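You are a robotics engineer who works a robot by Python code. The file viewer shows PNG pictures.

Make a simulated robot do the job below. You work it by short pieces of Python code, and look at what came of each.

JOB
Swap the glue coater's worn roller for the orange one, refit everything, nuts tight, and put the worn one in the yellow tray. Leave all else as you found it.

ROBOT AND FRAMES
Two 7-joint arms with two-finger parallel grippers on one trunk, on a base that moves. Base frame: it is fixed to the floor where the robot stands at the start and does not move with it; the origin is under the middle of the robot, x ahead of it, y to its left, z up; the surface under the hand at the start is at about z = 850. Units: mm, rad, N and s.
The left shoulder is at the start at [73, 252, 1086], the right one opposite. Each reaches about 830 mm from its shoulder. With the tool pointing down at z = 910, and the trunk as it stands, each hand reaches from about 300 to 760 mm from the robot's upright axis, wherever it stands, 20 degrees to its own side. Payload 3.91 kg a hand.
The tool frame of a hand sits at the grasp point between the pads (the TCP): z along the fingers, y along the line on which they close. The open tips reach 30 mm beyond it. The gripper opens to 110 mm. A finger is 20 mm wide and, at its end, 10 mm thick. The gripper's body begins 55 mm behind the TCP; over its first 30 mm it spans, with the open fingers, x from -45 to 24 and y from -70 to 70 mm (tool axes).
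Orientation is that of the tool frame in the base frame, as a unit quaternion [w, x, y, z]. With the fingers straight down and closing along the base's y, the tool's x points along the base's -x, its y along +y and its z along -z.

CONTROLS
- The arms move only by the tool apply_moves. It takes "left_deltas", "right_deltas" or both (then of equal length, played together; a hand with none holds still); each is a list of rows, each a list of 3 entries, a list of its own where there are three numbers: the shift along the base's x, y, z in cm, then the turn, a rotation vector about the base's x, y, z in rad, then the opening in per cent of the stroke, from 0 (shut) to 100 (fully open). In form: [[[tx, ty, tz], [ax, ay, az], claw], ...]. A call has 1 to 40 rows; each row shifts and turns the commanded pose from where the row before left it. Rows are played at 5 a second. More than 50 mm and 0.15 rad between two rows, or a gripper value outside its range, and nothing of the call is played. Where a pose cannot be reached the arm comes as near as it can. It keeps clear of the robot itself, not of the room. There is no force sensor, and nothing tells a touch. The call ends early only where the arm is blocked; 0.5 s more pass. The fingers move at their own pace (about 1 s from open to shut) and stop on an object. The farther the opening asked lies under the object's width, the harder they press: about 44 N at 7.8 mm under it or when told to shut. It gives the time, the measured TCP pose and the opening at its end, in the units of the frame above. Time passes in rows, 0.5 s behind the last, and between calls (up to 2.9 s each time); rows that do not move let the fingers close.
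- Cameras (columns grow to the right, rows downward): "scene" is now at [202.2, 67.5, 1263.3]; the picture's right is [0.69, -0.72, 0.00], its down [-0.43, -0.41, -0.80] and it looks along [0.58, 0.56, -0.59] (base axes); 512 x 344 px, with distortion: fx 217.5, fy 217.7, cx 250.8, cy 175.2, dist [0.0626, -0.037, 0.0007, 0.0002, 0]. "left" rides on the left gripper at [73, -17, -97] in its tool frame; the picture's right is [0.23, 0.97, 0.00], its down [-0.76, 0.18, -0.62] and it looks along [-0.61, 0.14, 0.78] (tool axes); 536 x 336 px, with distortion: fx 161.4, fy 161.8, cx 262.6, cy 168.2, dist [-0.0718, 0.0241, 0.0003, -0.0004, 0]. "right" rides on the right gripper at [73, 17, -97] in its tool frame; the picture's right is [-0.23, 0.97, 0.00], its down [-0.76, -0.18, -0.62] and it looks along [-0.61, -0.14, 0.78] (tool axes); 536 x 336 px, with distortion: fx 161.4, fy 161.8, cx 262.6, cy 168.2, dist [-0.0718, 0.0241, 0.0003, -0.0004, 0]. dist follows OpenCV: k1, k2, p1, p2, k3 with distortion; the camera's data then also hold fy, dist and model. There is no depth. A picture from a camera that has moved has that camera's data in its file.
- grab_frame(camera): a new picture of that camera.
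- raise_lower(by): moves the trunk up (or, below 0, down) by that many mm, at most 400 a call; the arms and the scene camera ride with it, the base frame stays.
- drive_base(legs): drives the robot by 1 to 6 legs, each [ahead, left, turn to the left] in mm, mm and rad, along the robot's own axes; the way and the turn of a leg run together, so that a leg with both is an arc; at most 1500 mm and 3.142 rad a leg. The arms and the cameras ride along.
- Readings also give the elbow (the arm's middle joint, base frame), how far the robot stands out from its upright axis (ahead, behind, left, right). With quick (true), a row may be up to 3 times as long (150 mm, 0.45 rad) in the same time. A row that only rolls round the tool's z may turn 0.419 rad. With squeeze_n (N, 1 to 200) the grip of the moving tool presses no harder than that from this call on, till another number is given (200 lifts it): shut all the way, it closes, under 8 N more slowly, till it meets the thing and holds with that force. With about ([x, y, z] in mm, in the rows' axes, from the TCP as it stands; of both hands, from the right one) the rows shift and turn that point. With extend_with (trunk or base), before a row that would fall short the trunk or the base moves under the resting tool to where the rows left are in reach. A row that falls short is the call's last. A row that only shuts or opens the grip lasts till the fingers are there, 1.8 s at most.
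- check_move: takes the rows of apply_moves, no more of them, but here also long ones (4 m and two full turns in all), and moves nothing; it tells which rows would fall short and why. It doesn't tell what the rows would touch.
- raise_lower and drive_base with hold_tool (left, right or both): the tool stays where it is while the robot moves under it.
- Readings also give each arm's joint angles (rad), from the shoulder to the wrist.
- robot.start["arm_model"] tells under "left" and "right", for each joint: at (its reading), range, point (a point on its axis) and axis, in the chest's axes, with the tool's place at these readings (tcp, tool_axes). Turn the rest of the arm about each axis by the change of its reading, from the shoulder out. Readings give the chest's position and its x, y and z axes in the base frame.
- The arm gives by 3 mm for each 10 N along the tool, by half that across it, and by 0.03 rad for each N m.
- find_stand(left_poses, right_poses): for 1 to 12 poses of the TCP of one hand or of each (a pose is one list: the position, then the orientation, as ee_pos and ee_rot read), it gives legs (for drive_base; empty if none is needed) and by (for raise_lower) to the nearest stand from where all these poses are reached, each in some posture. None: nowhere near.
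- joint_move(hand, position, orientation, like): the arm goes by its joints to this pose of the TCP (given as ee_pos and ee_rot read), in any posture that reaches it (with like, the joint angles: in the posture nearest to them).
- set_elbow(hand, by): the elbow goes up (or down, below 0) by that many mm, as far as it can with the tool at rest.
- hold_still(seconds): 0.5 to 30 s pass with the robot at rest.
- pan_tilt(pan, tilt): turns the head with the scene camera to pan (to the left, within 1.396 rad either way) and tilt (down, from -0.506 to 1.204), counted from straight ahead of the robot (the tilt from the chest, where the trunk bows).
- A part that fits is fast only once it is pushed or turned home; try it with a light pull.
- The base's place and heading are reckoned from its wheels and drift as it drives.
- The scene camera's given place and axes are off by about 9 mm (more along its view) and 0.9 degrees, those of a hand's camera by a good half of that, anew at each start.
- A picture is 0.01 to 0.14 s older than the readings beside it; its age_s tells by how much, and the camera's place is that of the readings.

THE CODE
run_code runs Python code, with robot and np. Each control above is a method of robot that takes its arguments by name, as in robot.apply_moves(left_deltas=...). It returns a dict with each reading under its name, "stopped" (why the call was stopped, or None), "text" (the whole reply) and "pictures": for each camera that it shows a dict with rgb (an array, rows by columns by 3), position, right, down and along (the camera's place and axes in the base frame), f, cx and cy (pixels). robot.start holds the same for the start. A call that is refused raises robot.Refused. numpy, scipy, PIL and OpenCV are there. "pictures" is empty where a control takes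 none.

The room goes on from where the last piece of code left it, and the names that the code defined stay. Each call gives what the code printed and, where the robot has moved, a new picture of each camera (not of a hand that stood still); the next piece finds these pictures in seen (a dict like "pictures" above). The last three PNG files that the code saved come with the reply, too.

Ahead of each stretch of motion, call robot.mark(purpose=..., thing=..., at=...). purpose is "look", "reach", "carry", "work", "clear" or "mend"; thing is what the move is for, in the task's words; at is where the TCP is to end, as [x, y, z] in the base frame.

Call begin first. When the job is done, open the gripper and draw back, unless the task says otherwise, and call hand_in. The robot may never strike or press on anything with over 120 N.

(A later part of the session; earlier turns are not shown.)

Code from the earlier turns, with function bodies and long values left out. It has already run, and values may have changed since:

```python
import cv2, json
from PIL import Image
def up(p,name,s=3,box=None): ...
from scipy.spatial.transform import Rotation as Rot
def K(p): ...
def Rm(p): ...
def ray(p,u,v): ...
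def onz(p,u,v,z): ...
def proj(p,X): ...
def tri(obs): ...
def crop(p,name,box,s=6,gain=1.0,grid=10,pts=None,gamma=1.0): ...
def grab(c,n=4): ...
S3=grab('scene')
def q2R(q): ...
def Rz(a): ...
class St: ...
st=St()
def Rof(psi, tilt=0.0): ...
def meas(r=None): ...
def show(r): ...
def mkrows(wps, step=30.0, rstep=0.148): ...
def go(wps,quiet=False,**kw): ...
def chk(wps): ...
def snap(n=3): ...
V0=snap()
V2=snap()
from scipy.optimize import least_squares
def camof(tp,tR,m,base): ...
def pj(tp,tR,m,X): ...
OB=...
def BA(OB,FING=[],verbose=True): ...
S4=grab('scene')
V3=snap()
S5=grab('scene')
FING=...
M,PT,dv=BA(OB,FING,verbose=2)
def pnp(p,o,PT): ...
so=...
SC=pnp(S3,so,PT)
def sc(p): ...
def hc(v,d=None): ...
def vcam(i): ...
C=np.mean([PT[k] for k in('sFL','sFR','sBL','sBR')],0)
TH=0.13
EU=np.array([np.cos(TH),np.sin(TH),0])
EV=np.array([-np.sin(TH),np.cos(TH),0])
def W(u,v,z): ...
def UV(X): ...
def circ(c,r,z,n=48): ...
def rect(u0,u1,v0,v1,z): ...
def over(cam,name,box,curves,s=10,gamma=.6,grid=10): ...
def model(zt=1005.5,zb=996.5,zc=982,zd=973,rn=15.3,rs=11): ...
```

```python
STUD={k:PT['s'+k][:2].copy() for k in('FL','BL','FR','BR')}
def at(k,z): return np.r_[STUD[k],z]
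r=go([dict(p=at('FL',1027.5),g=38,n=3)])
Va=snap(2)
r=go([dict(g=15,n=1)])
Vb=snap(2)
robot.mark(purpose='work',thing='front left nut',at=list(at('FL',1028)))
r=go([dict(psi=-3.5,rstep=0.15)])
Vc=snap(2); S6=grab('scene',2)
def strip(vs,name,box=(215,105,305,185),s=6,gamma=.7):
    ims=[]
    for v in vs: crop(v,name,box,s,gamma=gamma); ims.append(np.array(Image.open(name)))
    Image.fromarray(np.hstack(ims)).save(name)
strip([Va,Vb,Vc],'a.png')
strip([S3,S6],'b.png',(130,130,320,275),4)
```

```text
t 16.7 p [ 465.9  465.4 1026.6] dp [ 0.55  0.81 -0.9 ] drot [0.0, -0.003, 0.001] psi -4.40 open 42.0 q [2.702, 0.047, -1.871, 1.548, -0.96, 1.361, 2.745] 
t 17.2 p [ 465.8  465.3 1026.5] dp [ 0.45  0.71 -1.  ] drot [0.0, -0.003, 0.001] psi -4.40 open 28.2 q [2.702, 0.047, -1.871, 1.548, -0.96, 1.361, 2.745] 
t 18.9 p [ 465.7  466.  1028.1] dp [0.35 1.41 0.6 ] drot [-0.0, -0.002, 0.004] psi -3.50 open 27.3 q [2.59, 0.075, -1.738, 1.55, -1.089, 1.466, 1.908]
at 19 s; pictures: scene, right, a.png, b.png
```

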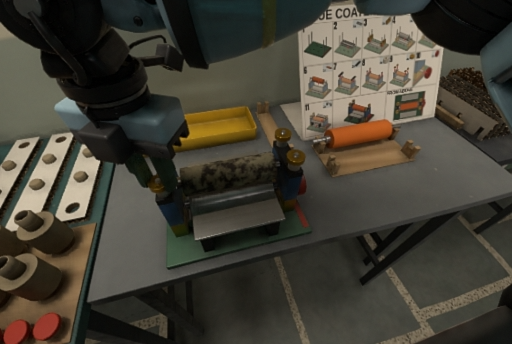

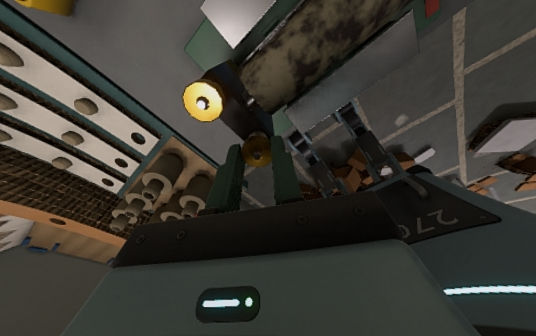

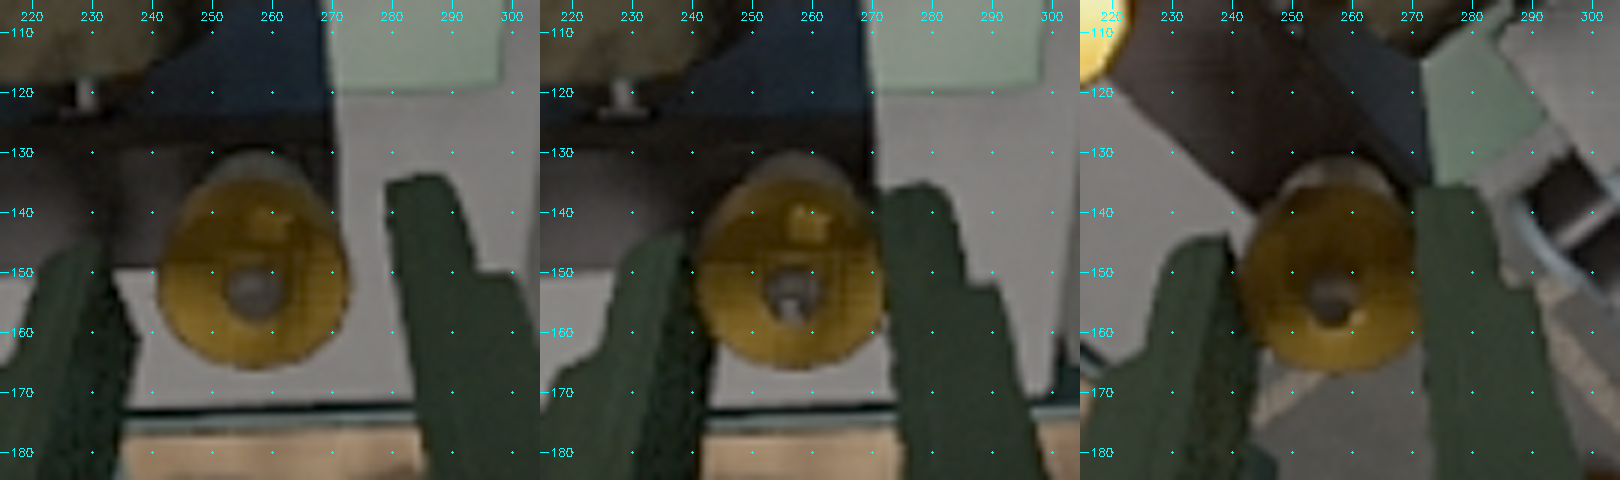

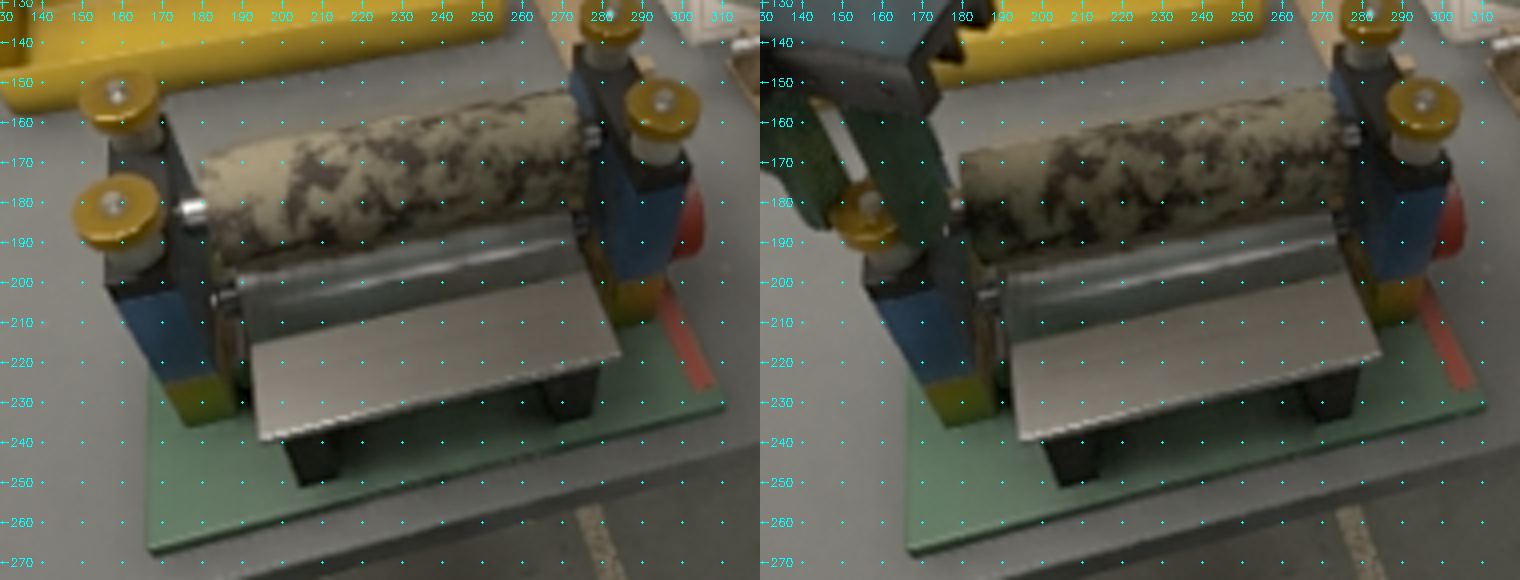

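```python
try:
    r=go([dict(psi=-1.1,p=at('FL',1028.5),rstep=0.4)])
except robot.Refused as e:
    print(e); r=go([dict(psi=-1.1,rstep=0.4)])
Vd=snap(2)
r=go([dict(psi=1.2,rstep=0.4)])
Ve=snap(2); S6=grab('scene',2); print(r['text'])
strip([Vc,Vd,Ve],'a.png')
strip([S3,S6],'b.png',(130,150,200,220),10)
```

```text
t 20.7 p [ 465.4  465.8 1028.4] dp [ 0.05  1.21 -0.1 ] drot [0.002, -0.001, -0.001] psi -1.10 open 27.3 q [2.398, 0.086, -1.504, 1.548, -1.285, 1.662, -0.414] 
t 22.3 p [ 465.3  464.2 1029.6] dp [-0.05 -0.39  1.1 ] drot [-0.001, -0.003, -0.002] psi 1.20 open 27.2 q [2.325, 0.077, -1.412, 1.548, -1.36, 1.745, -2.688] 
time_s: 22.3
left_ee_pos: [313.2, 825.6, 1147.7]
left_ee_rot: [0.001, -0.073, 0.997, 0.0]
left_opening: 109.8
left_joint angles: [0.742, 2.119, 0.22, 1.927, 2.241, -1.745, 0.426]
left_elbow: [18.8, 884.9, 1265.2]
right_ee_pos: [465.3, 464.2, 1029.6]
right_ee_rot: [0.001, -0.564, 0.826, -0.001]
right_opening: 27.2
right_joint angles: [2.325, 0.077, -1.412, 1.548, -1.36, 1.745, -2.688]
right_elbow: [459.1, 162.6, 1157.4]
right joints allow a turn about the tool's z of: [5.934, -0.349]
trunk travel left (down, up): [-350.0, 164.0]
robot x, y, heading: [27.7, 351.6, 0.146]
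stands out: [509.0, 307.0, 611.0, 317.0]
chest position: [84.4, 358.2, 1093.6]
chest axes: [[0.8488, 0.1233, -0.5142], [-0.1437, 0.9896, 0.0002], [0.5089, 0.0737, 0.8577]]
head pan, tilt: [-0.25, 0.852]
at 22 s; pictures: scene, right, a.png, b.png
```

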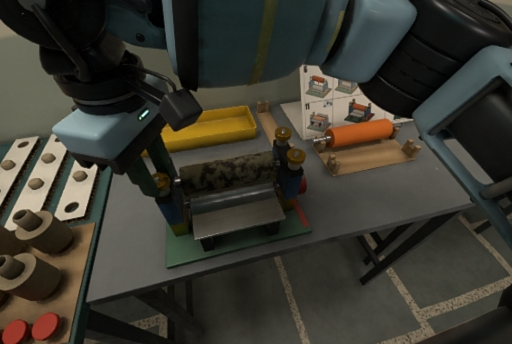

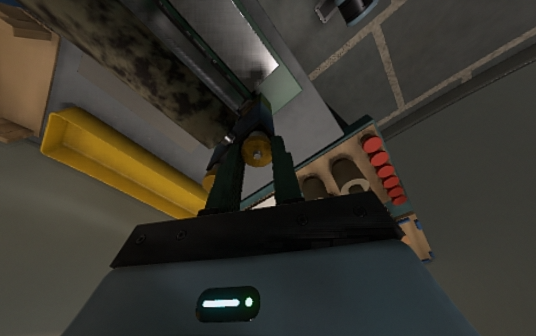

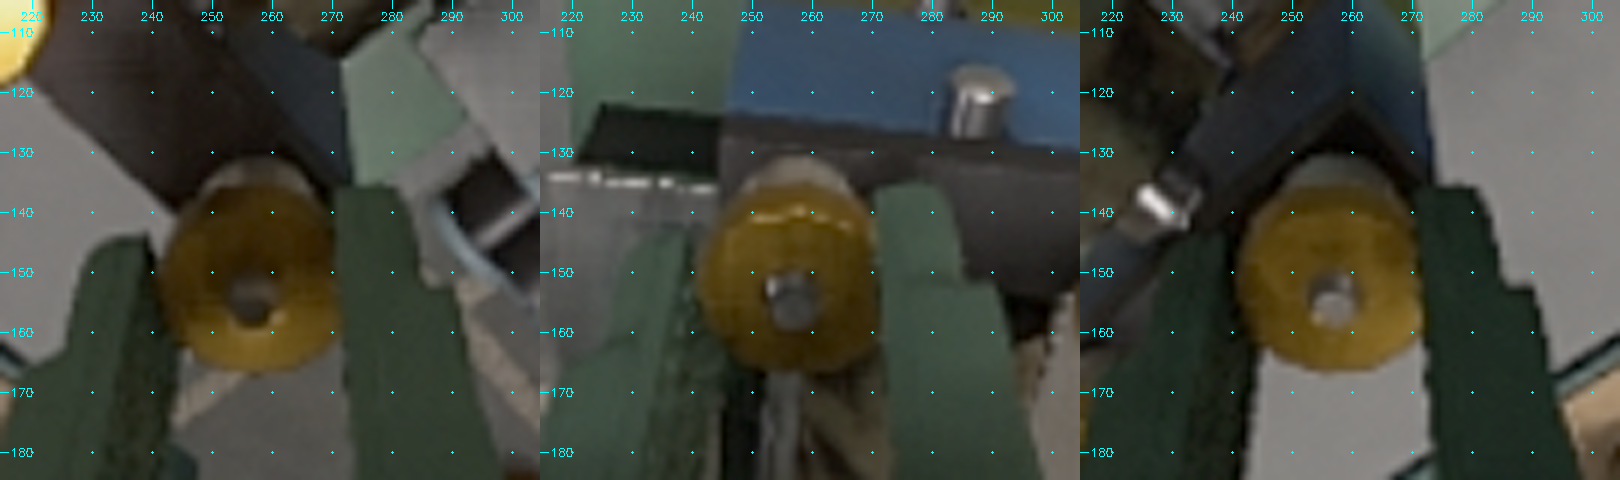

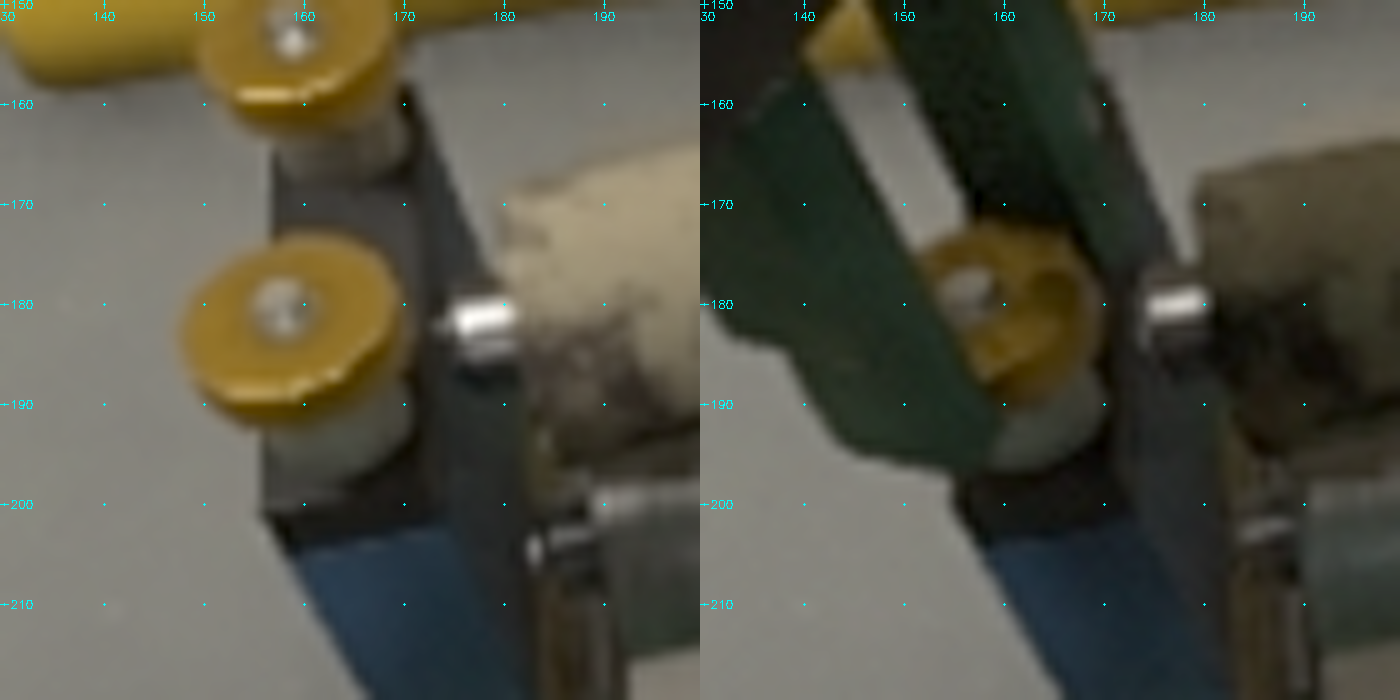

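```python
def sc(p):
    # carry the scene camera's correction along with its given pose
    Rg=Rm(p); R3=Rm(S3); c=dict(p)
    c['position']=p['position']+Rg@R3.T@(SC['position']-S3['position']); R=Rg@R3.T@Rm(SC); c['right'],c['down'],c['along']=R.T; return c
SW=11*np.pi/6
def stroke(k,z0,z1,hi=None):
    hi=st.psi if hi is None else hi
    return go([dict(g=34,n=1),dict(psi=st.psi-SW,p=at(k,z0),rstep=0.415),dict(g=15,n=1),dict(psi=hi,p=at(k,z1),rstep=0.415)])
r=stroke('FL',1029,1030.5,1.3); Vf=snap(2)
r=stroke('FL',1030.5,1032); Vg=snap(2); S6=grab('scene',2)
strip([Ve,Vf,Vg],'a.png',(230,120,290,175),9)
strip([S3,S6],'b.png',(130,150,200,220),10)
```

```text
t 29.8 p [ 465.8  464.9 1031.1] dp [0.45 0.31 0.6 ] drot [0.003, -0.0, -0.003] psi 1.30 open 28.7 q [2.288, 0.073, -1.379, 1.546, -1.391, 1.775, -2.784] 
t 37.1 p [ 465.   465.1 1032.5] dp [-0.35  0.51  0.5 ] drot [-0.0, -0.003, -0.003] psi 1.30 open 28.3 q [2.286, 0.07, -1.375, 1.545, -1.395, 1.78, -2.782]
at 37 s; pictures: scene, right, a.png, b.png
```

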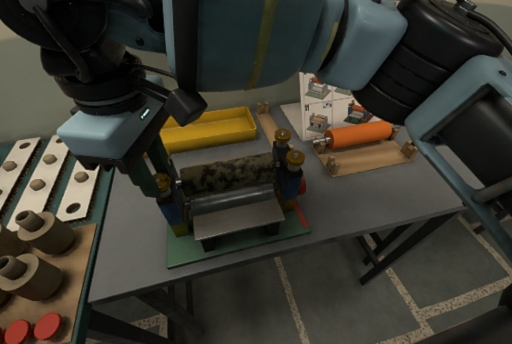

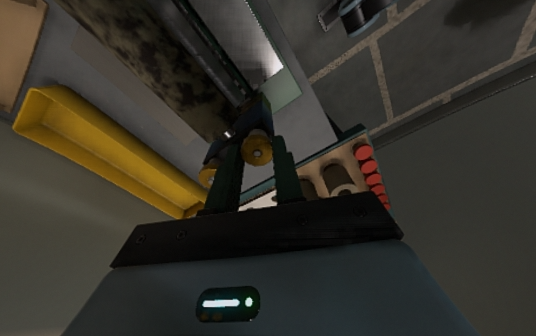

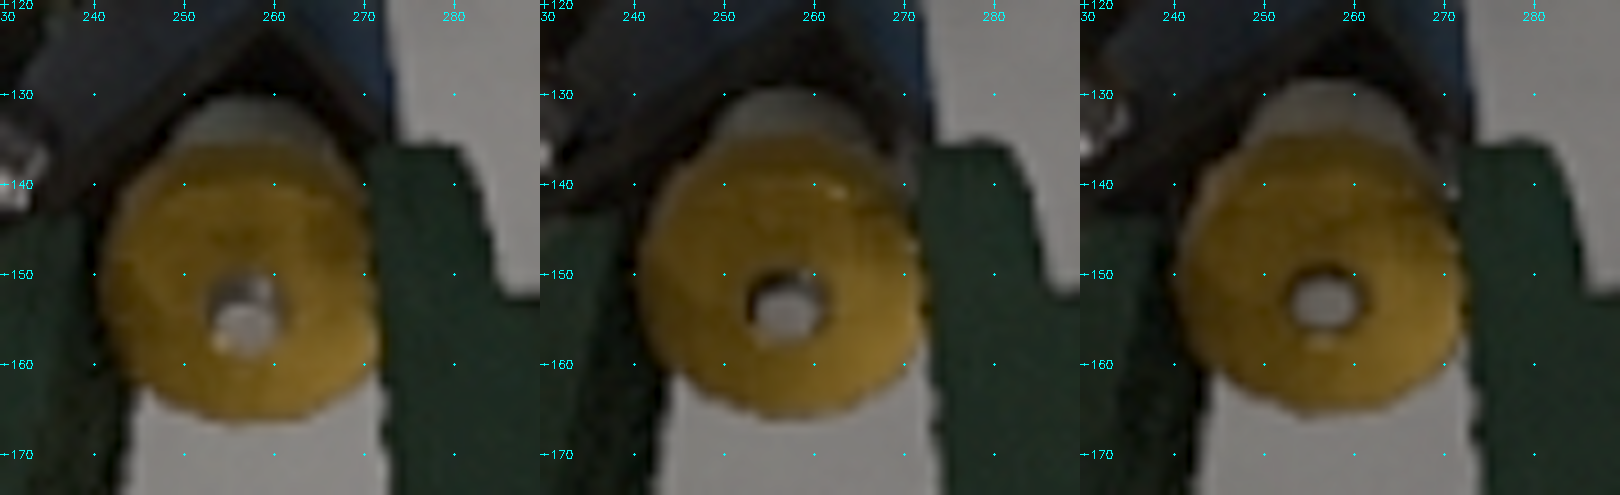

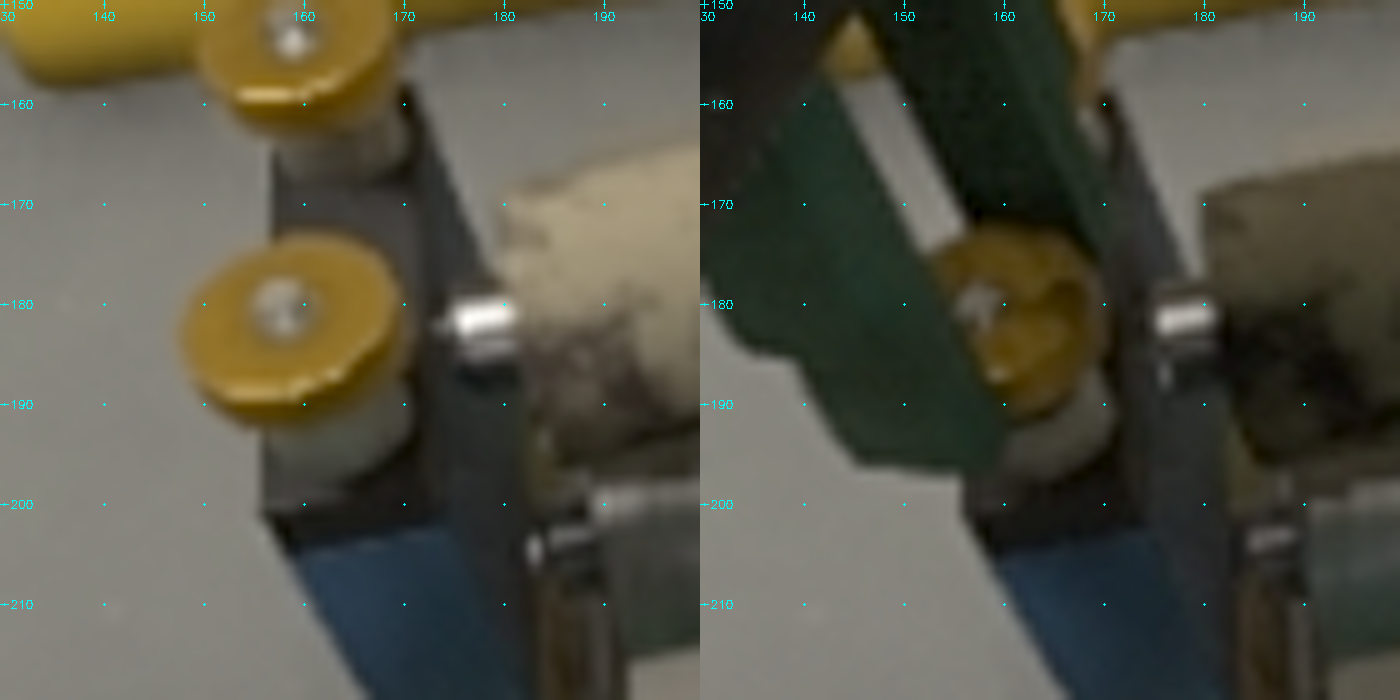

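```python
DZ=1.25*SW/2/np.pi
def stroke(k,z0,z1,hi=None,quiet=False):
    hi=st.psi if hi is None else hi
    return go([dict(g=34,n=1),dict(psi=st.psi-SW,p=at(k,z0),rstep=0.415),dict(n=1),dict(g=15,n=1),dict(psi=hi,p=at(k,z1),rstep=0.415)],quiet=quiet)
z=1031.0; L=[]
for i in range(2):
    r=stroke('FL',z,z+DZ+3); z+=DZ; L.append(snap(2))
    if r['right_ee_pos'][2]-st.p[2]>-1.2: print('free?'); break
strip([Vg]+L,'a.png',(230,120,290,175),9)
```

```text
t 44.5 p [ 465.2  465.6 1033. ] dp [-0.15  1.01 -2.15] drot [-0.006, 0.005, 0.001] psi 1.30 open 26.8 q [2.285, 0.063, -1.363, 1.534, -1.395, 1.799, -2.789] 
t 52.0 p [ 465.4  465.2 1036. ] dp [ 0.05  0.61 -0.29] drot [0.002, 0.001, 0.001] psi 1.30 open 28.8 q [2.306, 0.065, -1.363, 1.532, -1.382, 1.794, -2.789] 
free?
at 52 s; pictures: scene, right, a.png
```

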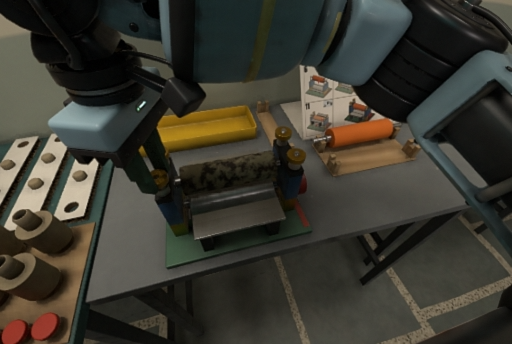

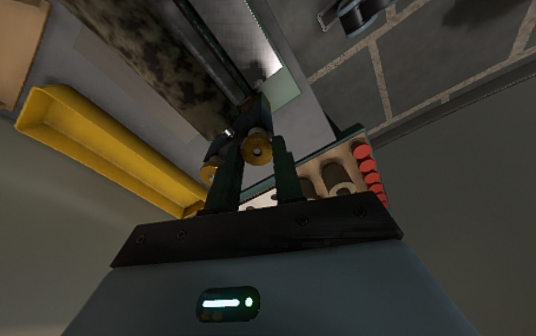

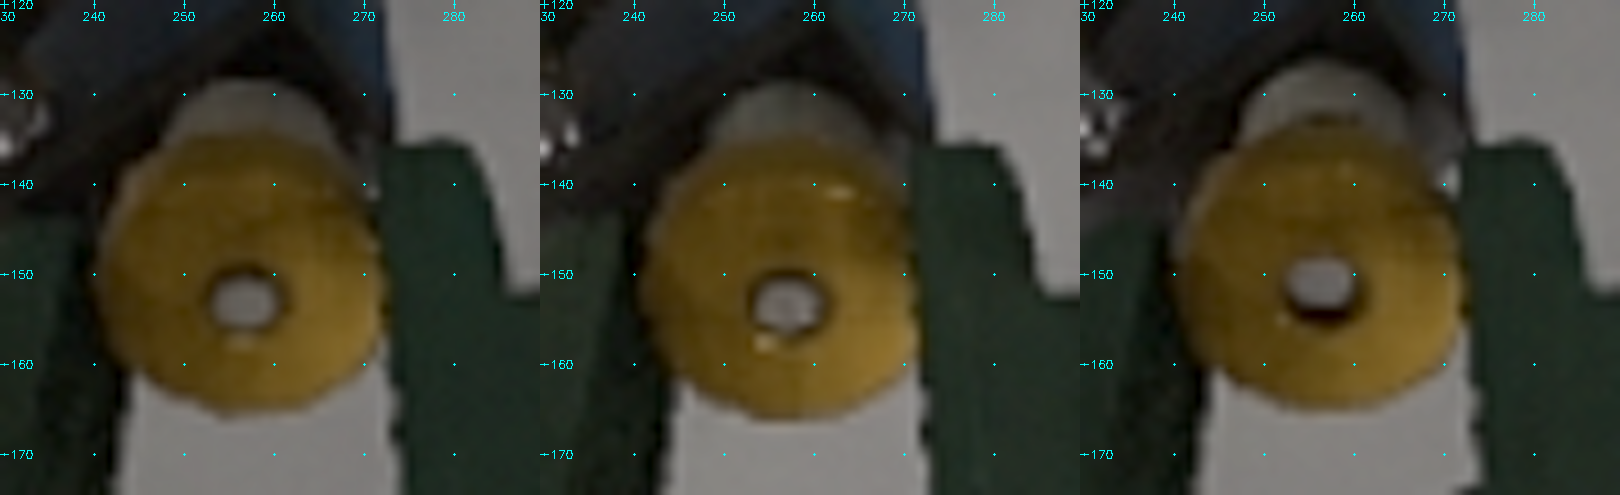

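```python
r=go([dict(p=st.p+[0,0,4],n=2)]); Vh=snap(2); S6=grab('scene',2)
strip(L+[Vh],'a.png',(230,120,290,175),9)
strip([S3,S6],'b.png',(130,150,200,220),10)
```

```text
t 52.7 p [ 463.8  466.6 1040.4] dp [-1.55  2.01  0.11] drot [-0.0, -0.003, -0.0] psi 1.30 open 28.8 q [2.313, 0.063, -1.358, 1.529, -1.377, 1.801, -2.787]
at 53 s; pictures: scene, right, a.png, b.png
```

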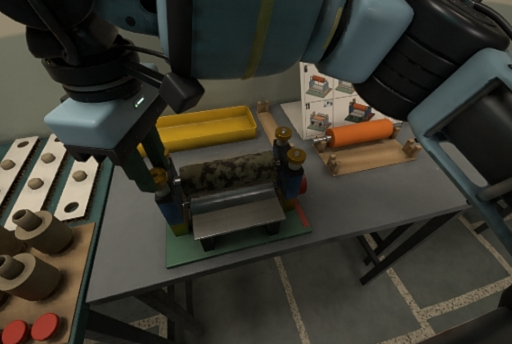

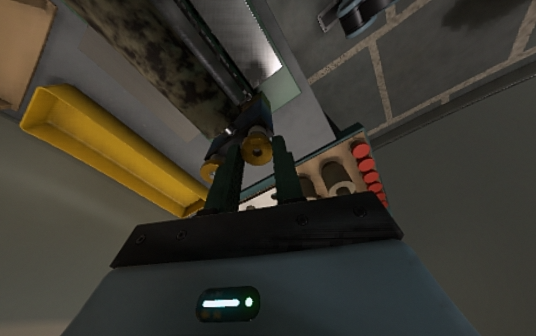

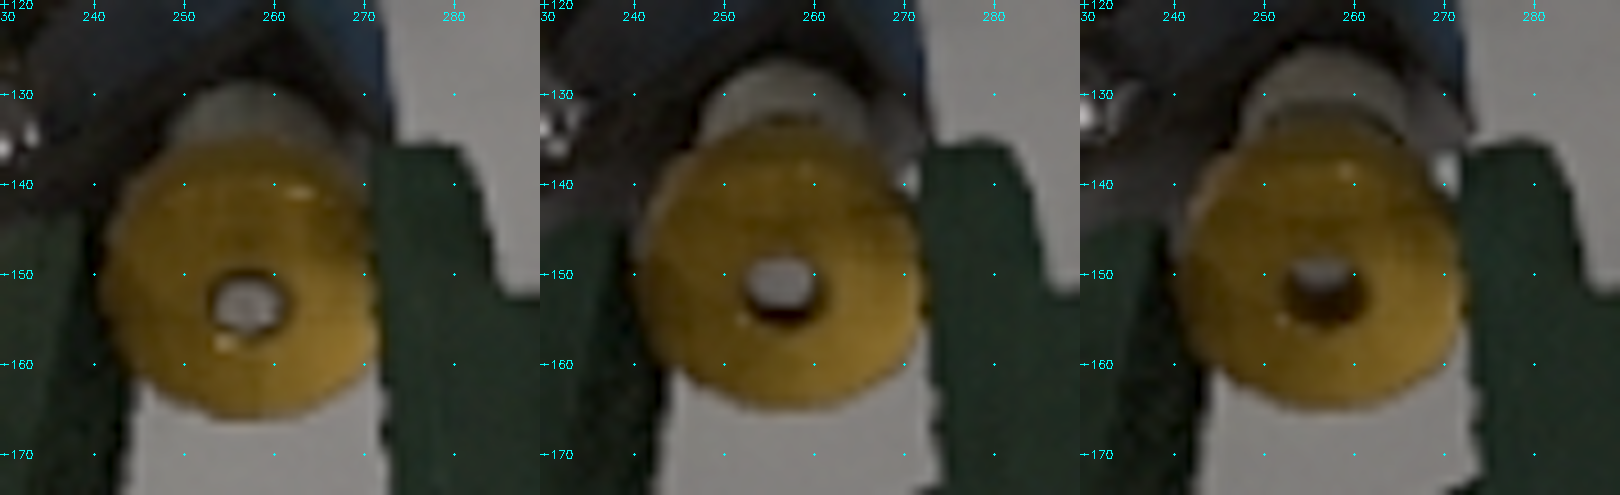

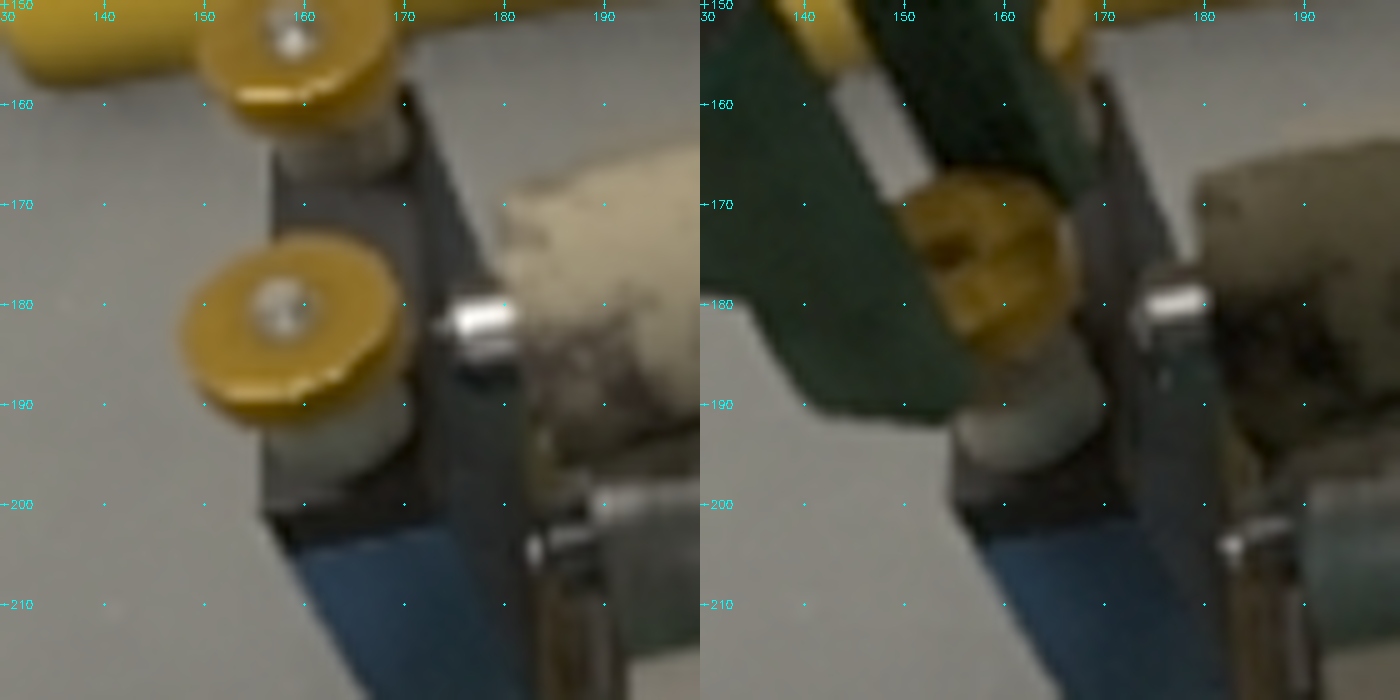

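```python
SC=pnp(S3,so,PT)
def tl(u,v,z=None,x=None):
    # point in tool frame on the pixel's ray
    c=camof(np.zeros(3),np.eye(3),M,V3); d=ray(c,u,v); o=c['position']
    return o+d*((z-o[2])/d[2] if z is not None else (x-o[0])/d[0])
print('nut top centre in tool', tl(256.6,152,x=0), tl(256.8,153.2,x=0))
crop(S3,'a.png',(60,250,180,344),8,gamma=.7); crop(S3,'b.png',(295,105,512,245),7,gamma=.7)
crop(V0,'c.png',(80,20,370,200),5,gamma=.7)
```

```text
pnp [ 8.15 -2.57  0.84] [  4.07   2.75 -11.29] [ 0.1 -0.1 -0.   0.3  0.1  0.4  0.4 -0.1  0.1  0.5  0.1 -0.  -0.4 -0.4 -0.9 -0.3 -0.   0.1 -0.  -0.2  0.1  0. ]
nut top centre in tool [ 0.   -0.2  24.52] [ 0.    0.03 22.53]
at 53 s; pictures: a.png, b.png, c.png
```

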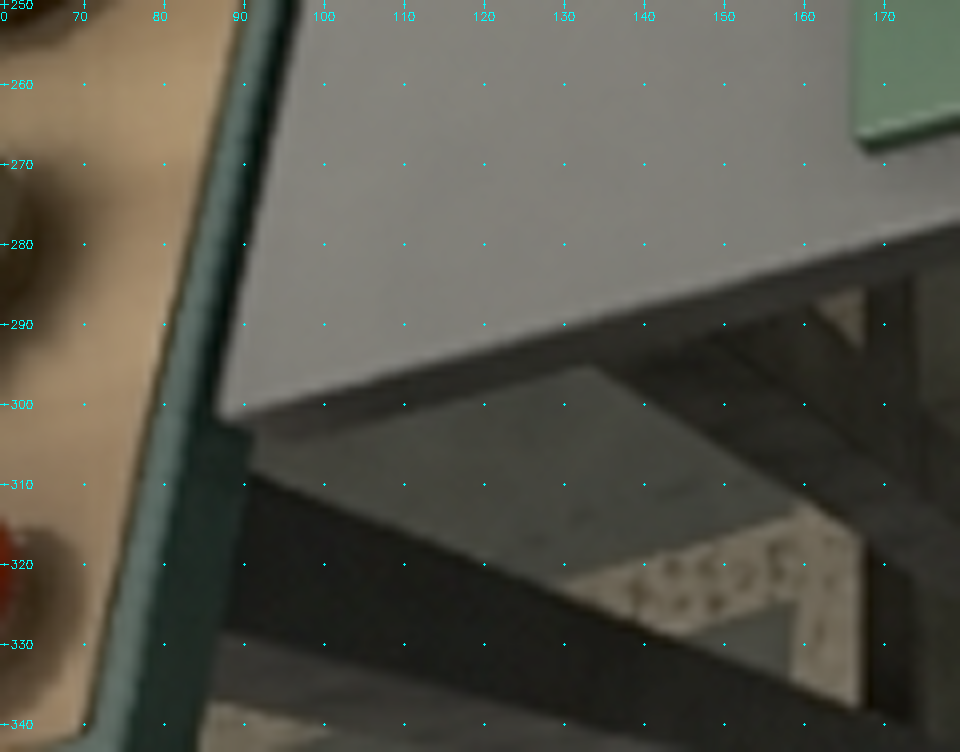

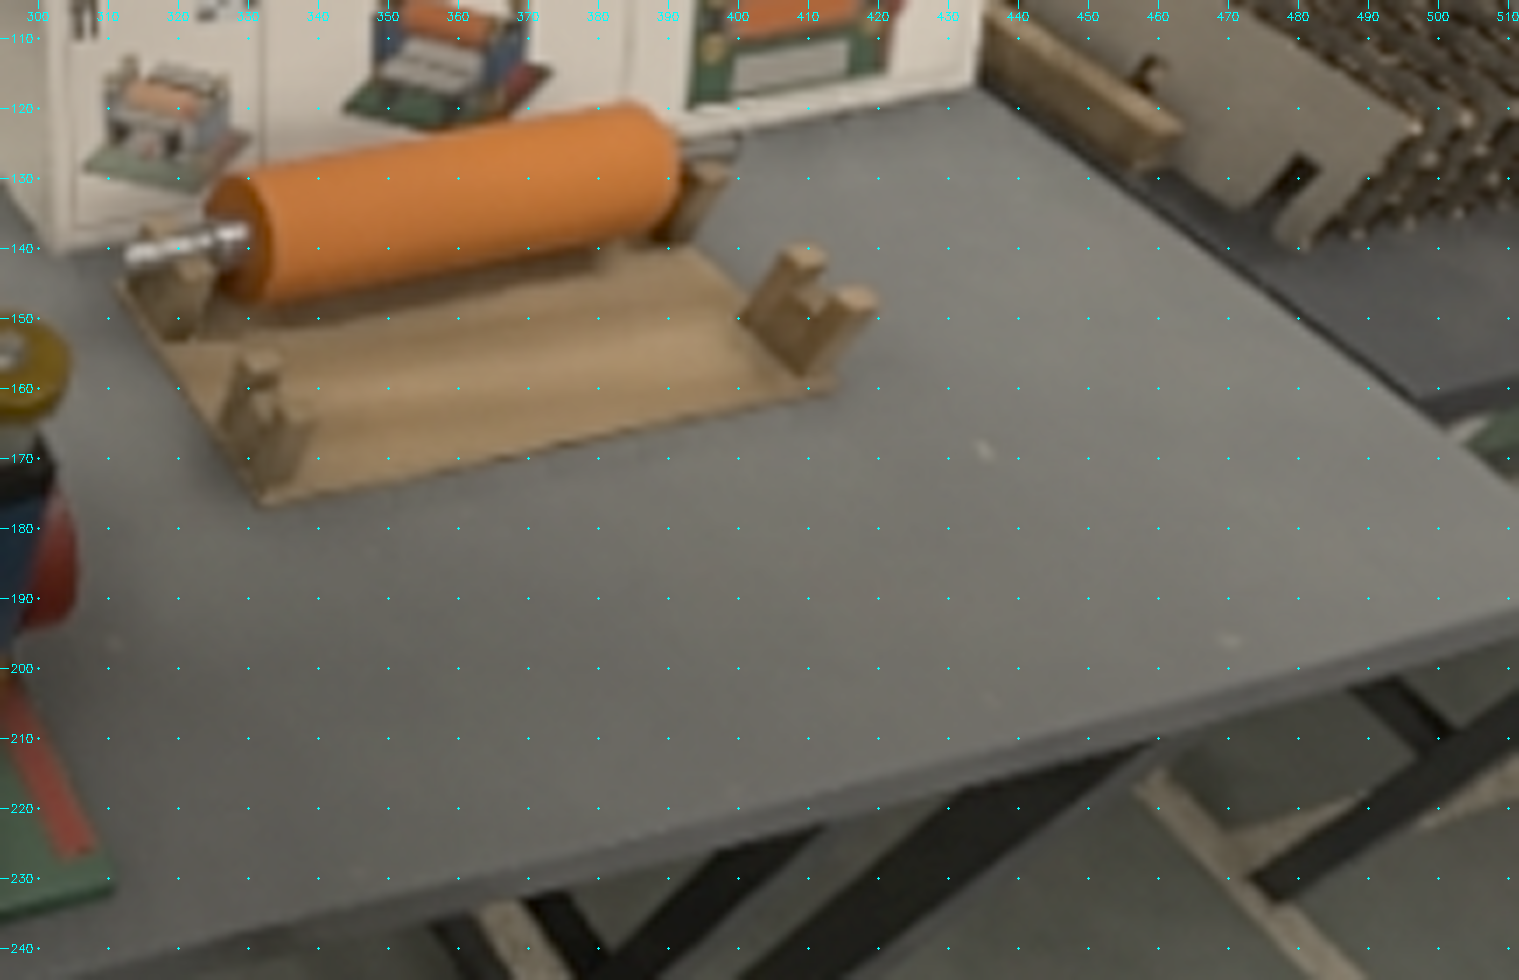

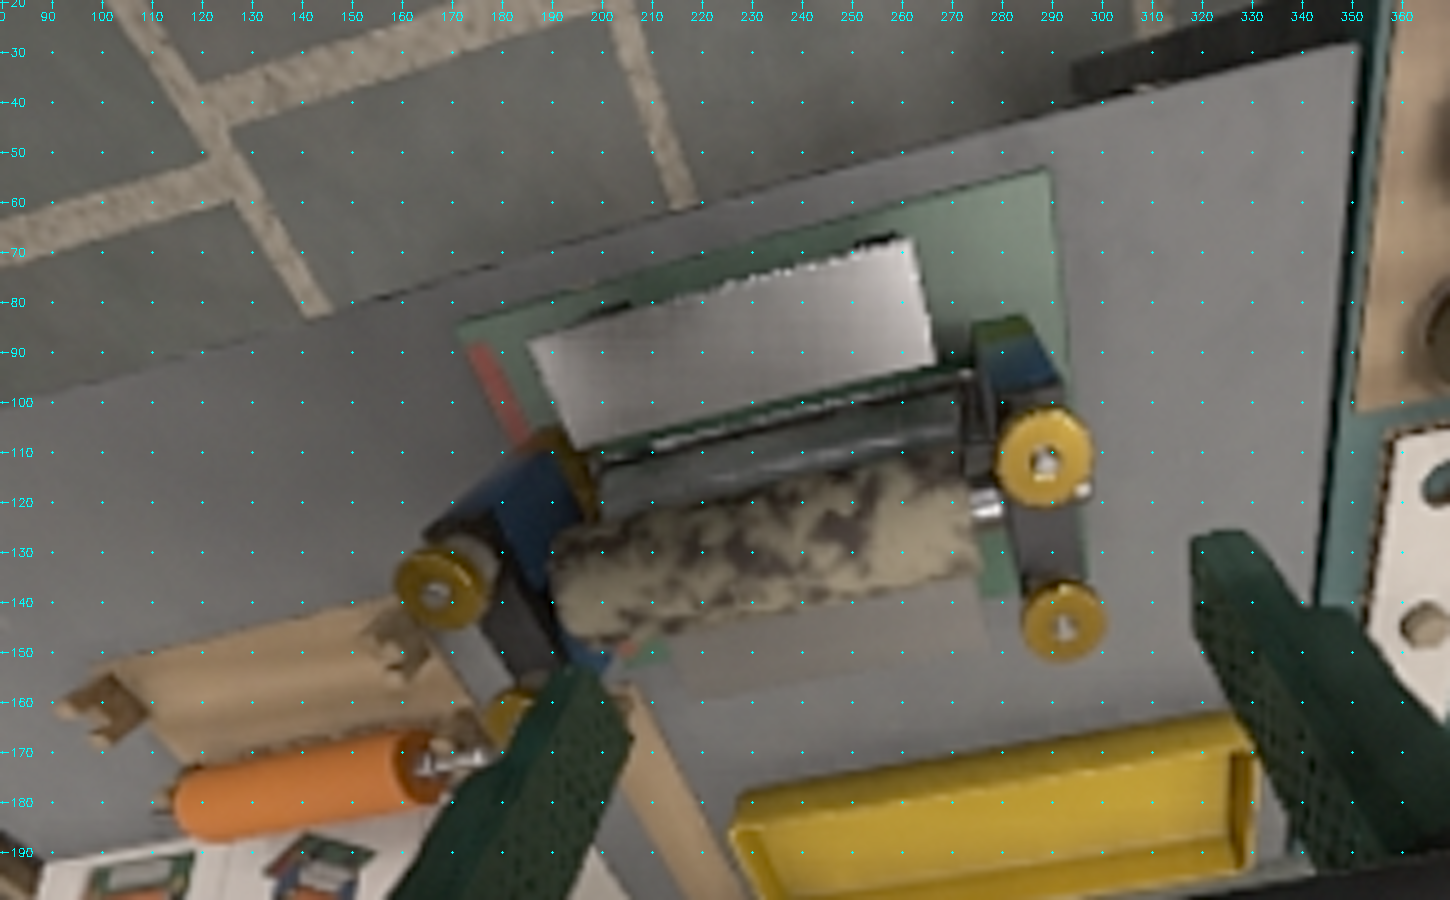

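```python
print('table corner',tri([(SC,86.7,301.7),(vcam(1),351,28.3)]))
for n,(u,v) in dict(rackFL=(332,176.5),rackFR=(414,160.5),edge1=(340,235),edge2=(500,194.5),spot1=(435,168.8),spot2=(470.3,196),spot3=(311,196.5)).items(): print(n,UV(onz(SC,u,v,856)))
PARK={'nFL':W(-90,-230,0),'nBL':W(-90,-285,0),'nFR':W(-90,-340,0),'nBR':W(-90,-395,0)}
def pk(n,z): return np.r_[PARK[n][:2],z]
robot.mark(purpose='carry',thing='front left nut',at=list(pk('nFL',888)))
r=go([dict(p=at('FL',1065),n=2),dict(p=W(-45,60,1080),psi=1.1,n=2),dict(p=W(-85,-170,1075),psi=0.4,n=6),dict(p=pk('nFL',1030),psi=0.2,n=3),dict(p=pk('nFL',925),psi=TH,n=4)])
V4=snap(); S6=grab('scene',2)
crop(V4,'a.png',(0,0,536,230),3,grid=20,gamma=.7)
```

```text
table corner (array([366.68, 609.33, 842.4 ]), [1.0830071229355611, 1.0830071229353553])
rackFL [  24.65 -239.27  856.  ]
rackFR [  23.16 -455.09  856.  ]
edge1 [-111.17 -183.47  856.  ]
edge2 [-109.47 -561.78  856.  ]
spot1 [ -12.25 -482.43  856.  ]
spot2 [ -96.23 -494.43  856.  ]
spot3 [ -16.27 -168.34  856.  ]
t 56.6 p [446.9 129.4 924.8] dp [-1.3   3.06 -0.2 ] drot [0.002, 0.0, 0.004] psi 0.13 open 28.8 q [2.255, 1.173, -1.607, 2.321, -1.466, 1.602, -1.981]
at 57 s; pictures: scene, right, a.png
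```

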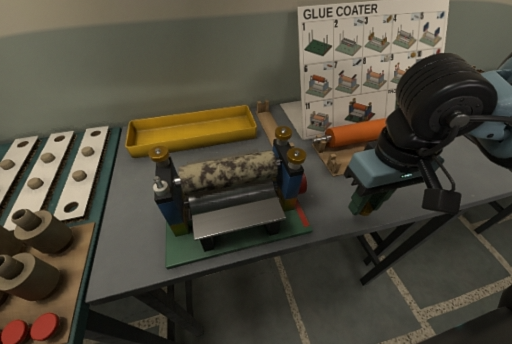

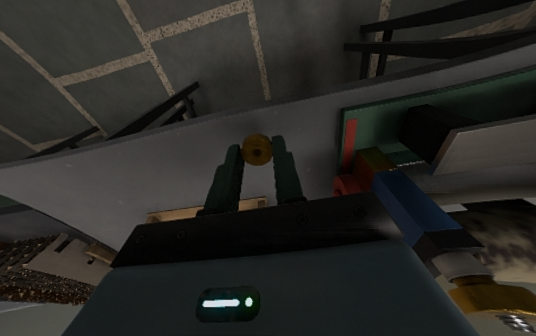

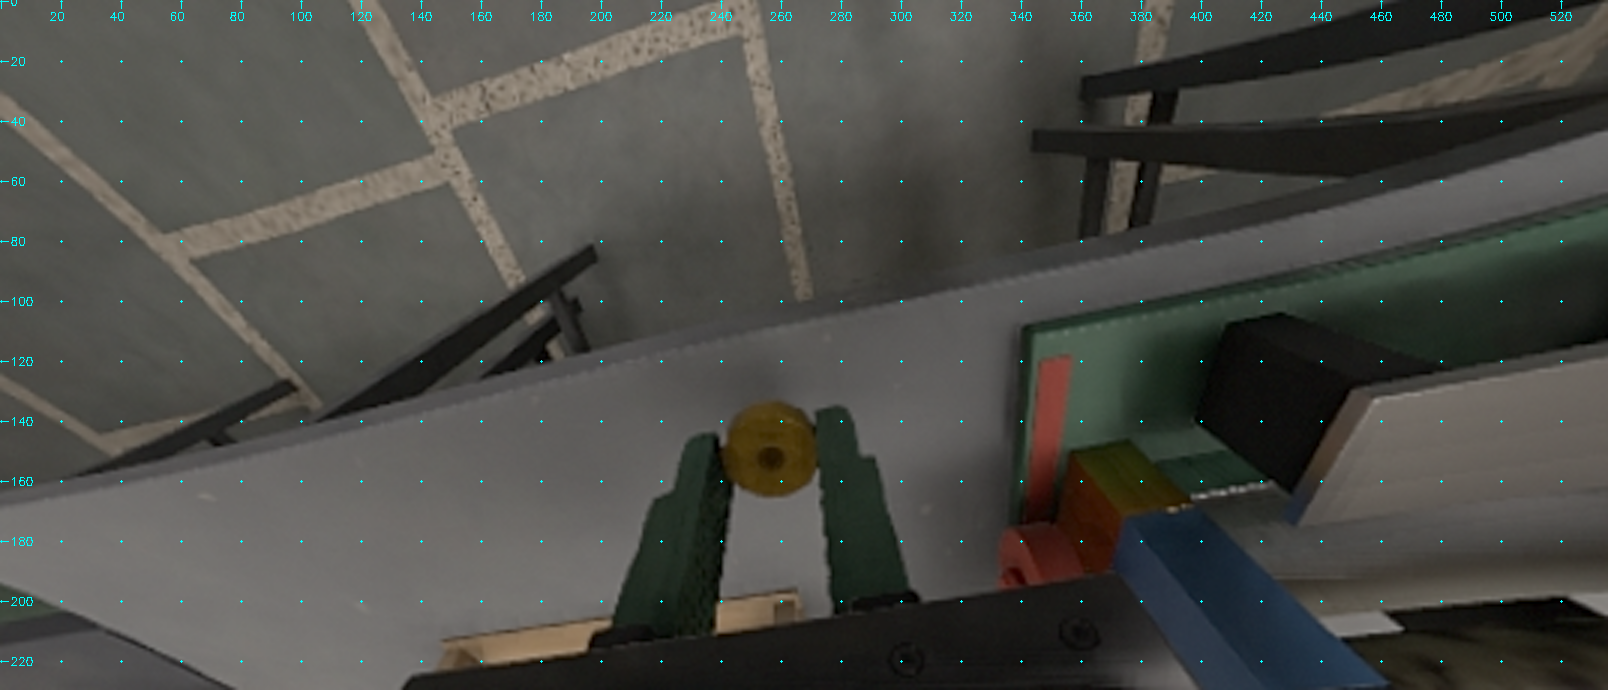

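```python
crop(V4,'a.png',(325,95,470,200),9,gamma=.7)
crop(V4,'b.png',(50,100,330,225),5,gamma=.7)
c4=hc(V4)
for n,a,b in [('spot1',(435,168.8),(121,201)),('spot2',(470.3,196),(69,165)),('spot3',(311,196.5),(308.5,169.3)),('rackFL',(332,176.5),(265.5,196)),('rackFR',(414,160.5),(147,213)),('pFR',(311,230.5),(343,110.5)),('rF',(305.5,226.3),(351.5,119.3)),('t1FR',(285,218),(457,132))]:
    X,e=tri([(SC,*a),(c4,*b)]); print(n,UV(X),np.round(e,2))
print(UV(PT['pFR']),UV(PT['t1FR']))
```

```text
spot1 [   8.   -528.13  822.  ] [1.41 1.41]
spot2 [ -92.   -515.66  839.12] [2.39 2.39]
spot3 [ -10.83 -173.06  845.34] [0.95 0.95]
rackFL [  30.11 -244.53  845.95] [1.66 1.66]
rackFR [  37.69 -481.95  835.38] [1.05 1.05]
pFR [ -90.96 -134.76  855.07] [1.35 1.35]
rF [ -81.47 -126.71  858.83] [0.93 0.93]
t1FR [-85.01 -76.52 917.23] [0.9 0.9]
[ -92.78 -131.97  862.94] [-85.3  -74.23 921.33]
at 57 s; pictures: a.png, b.png
```

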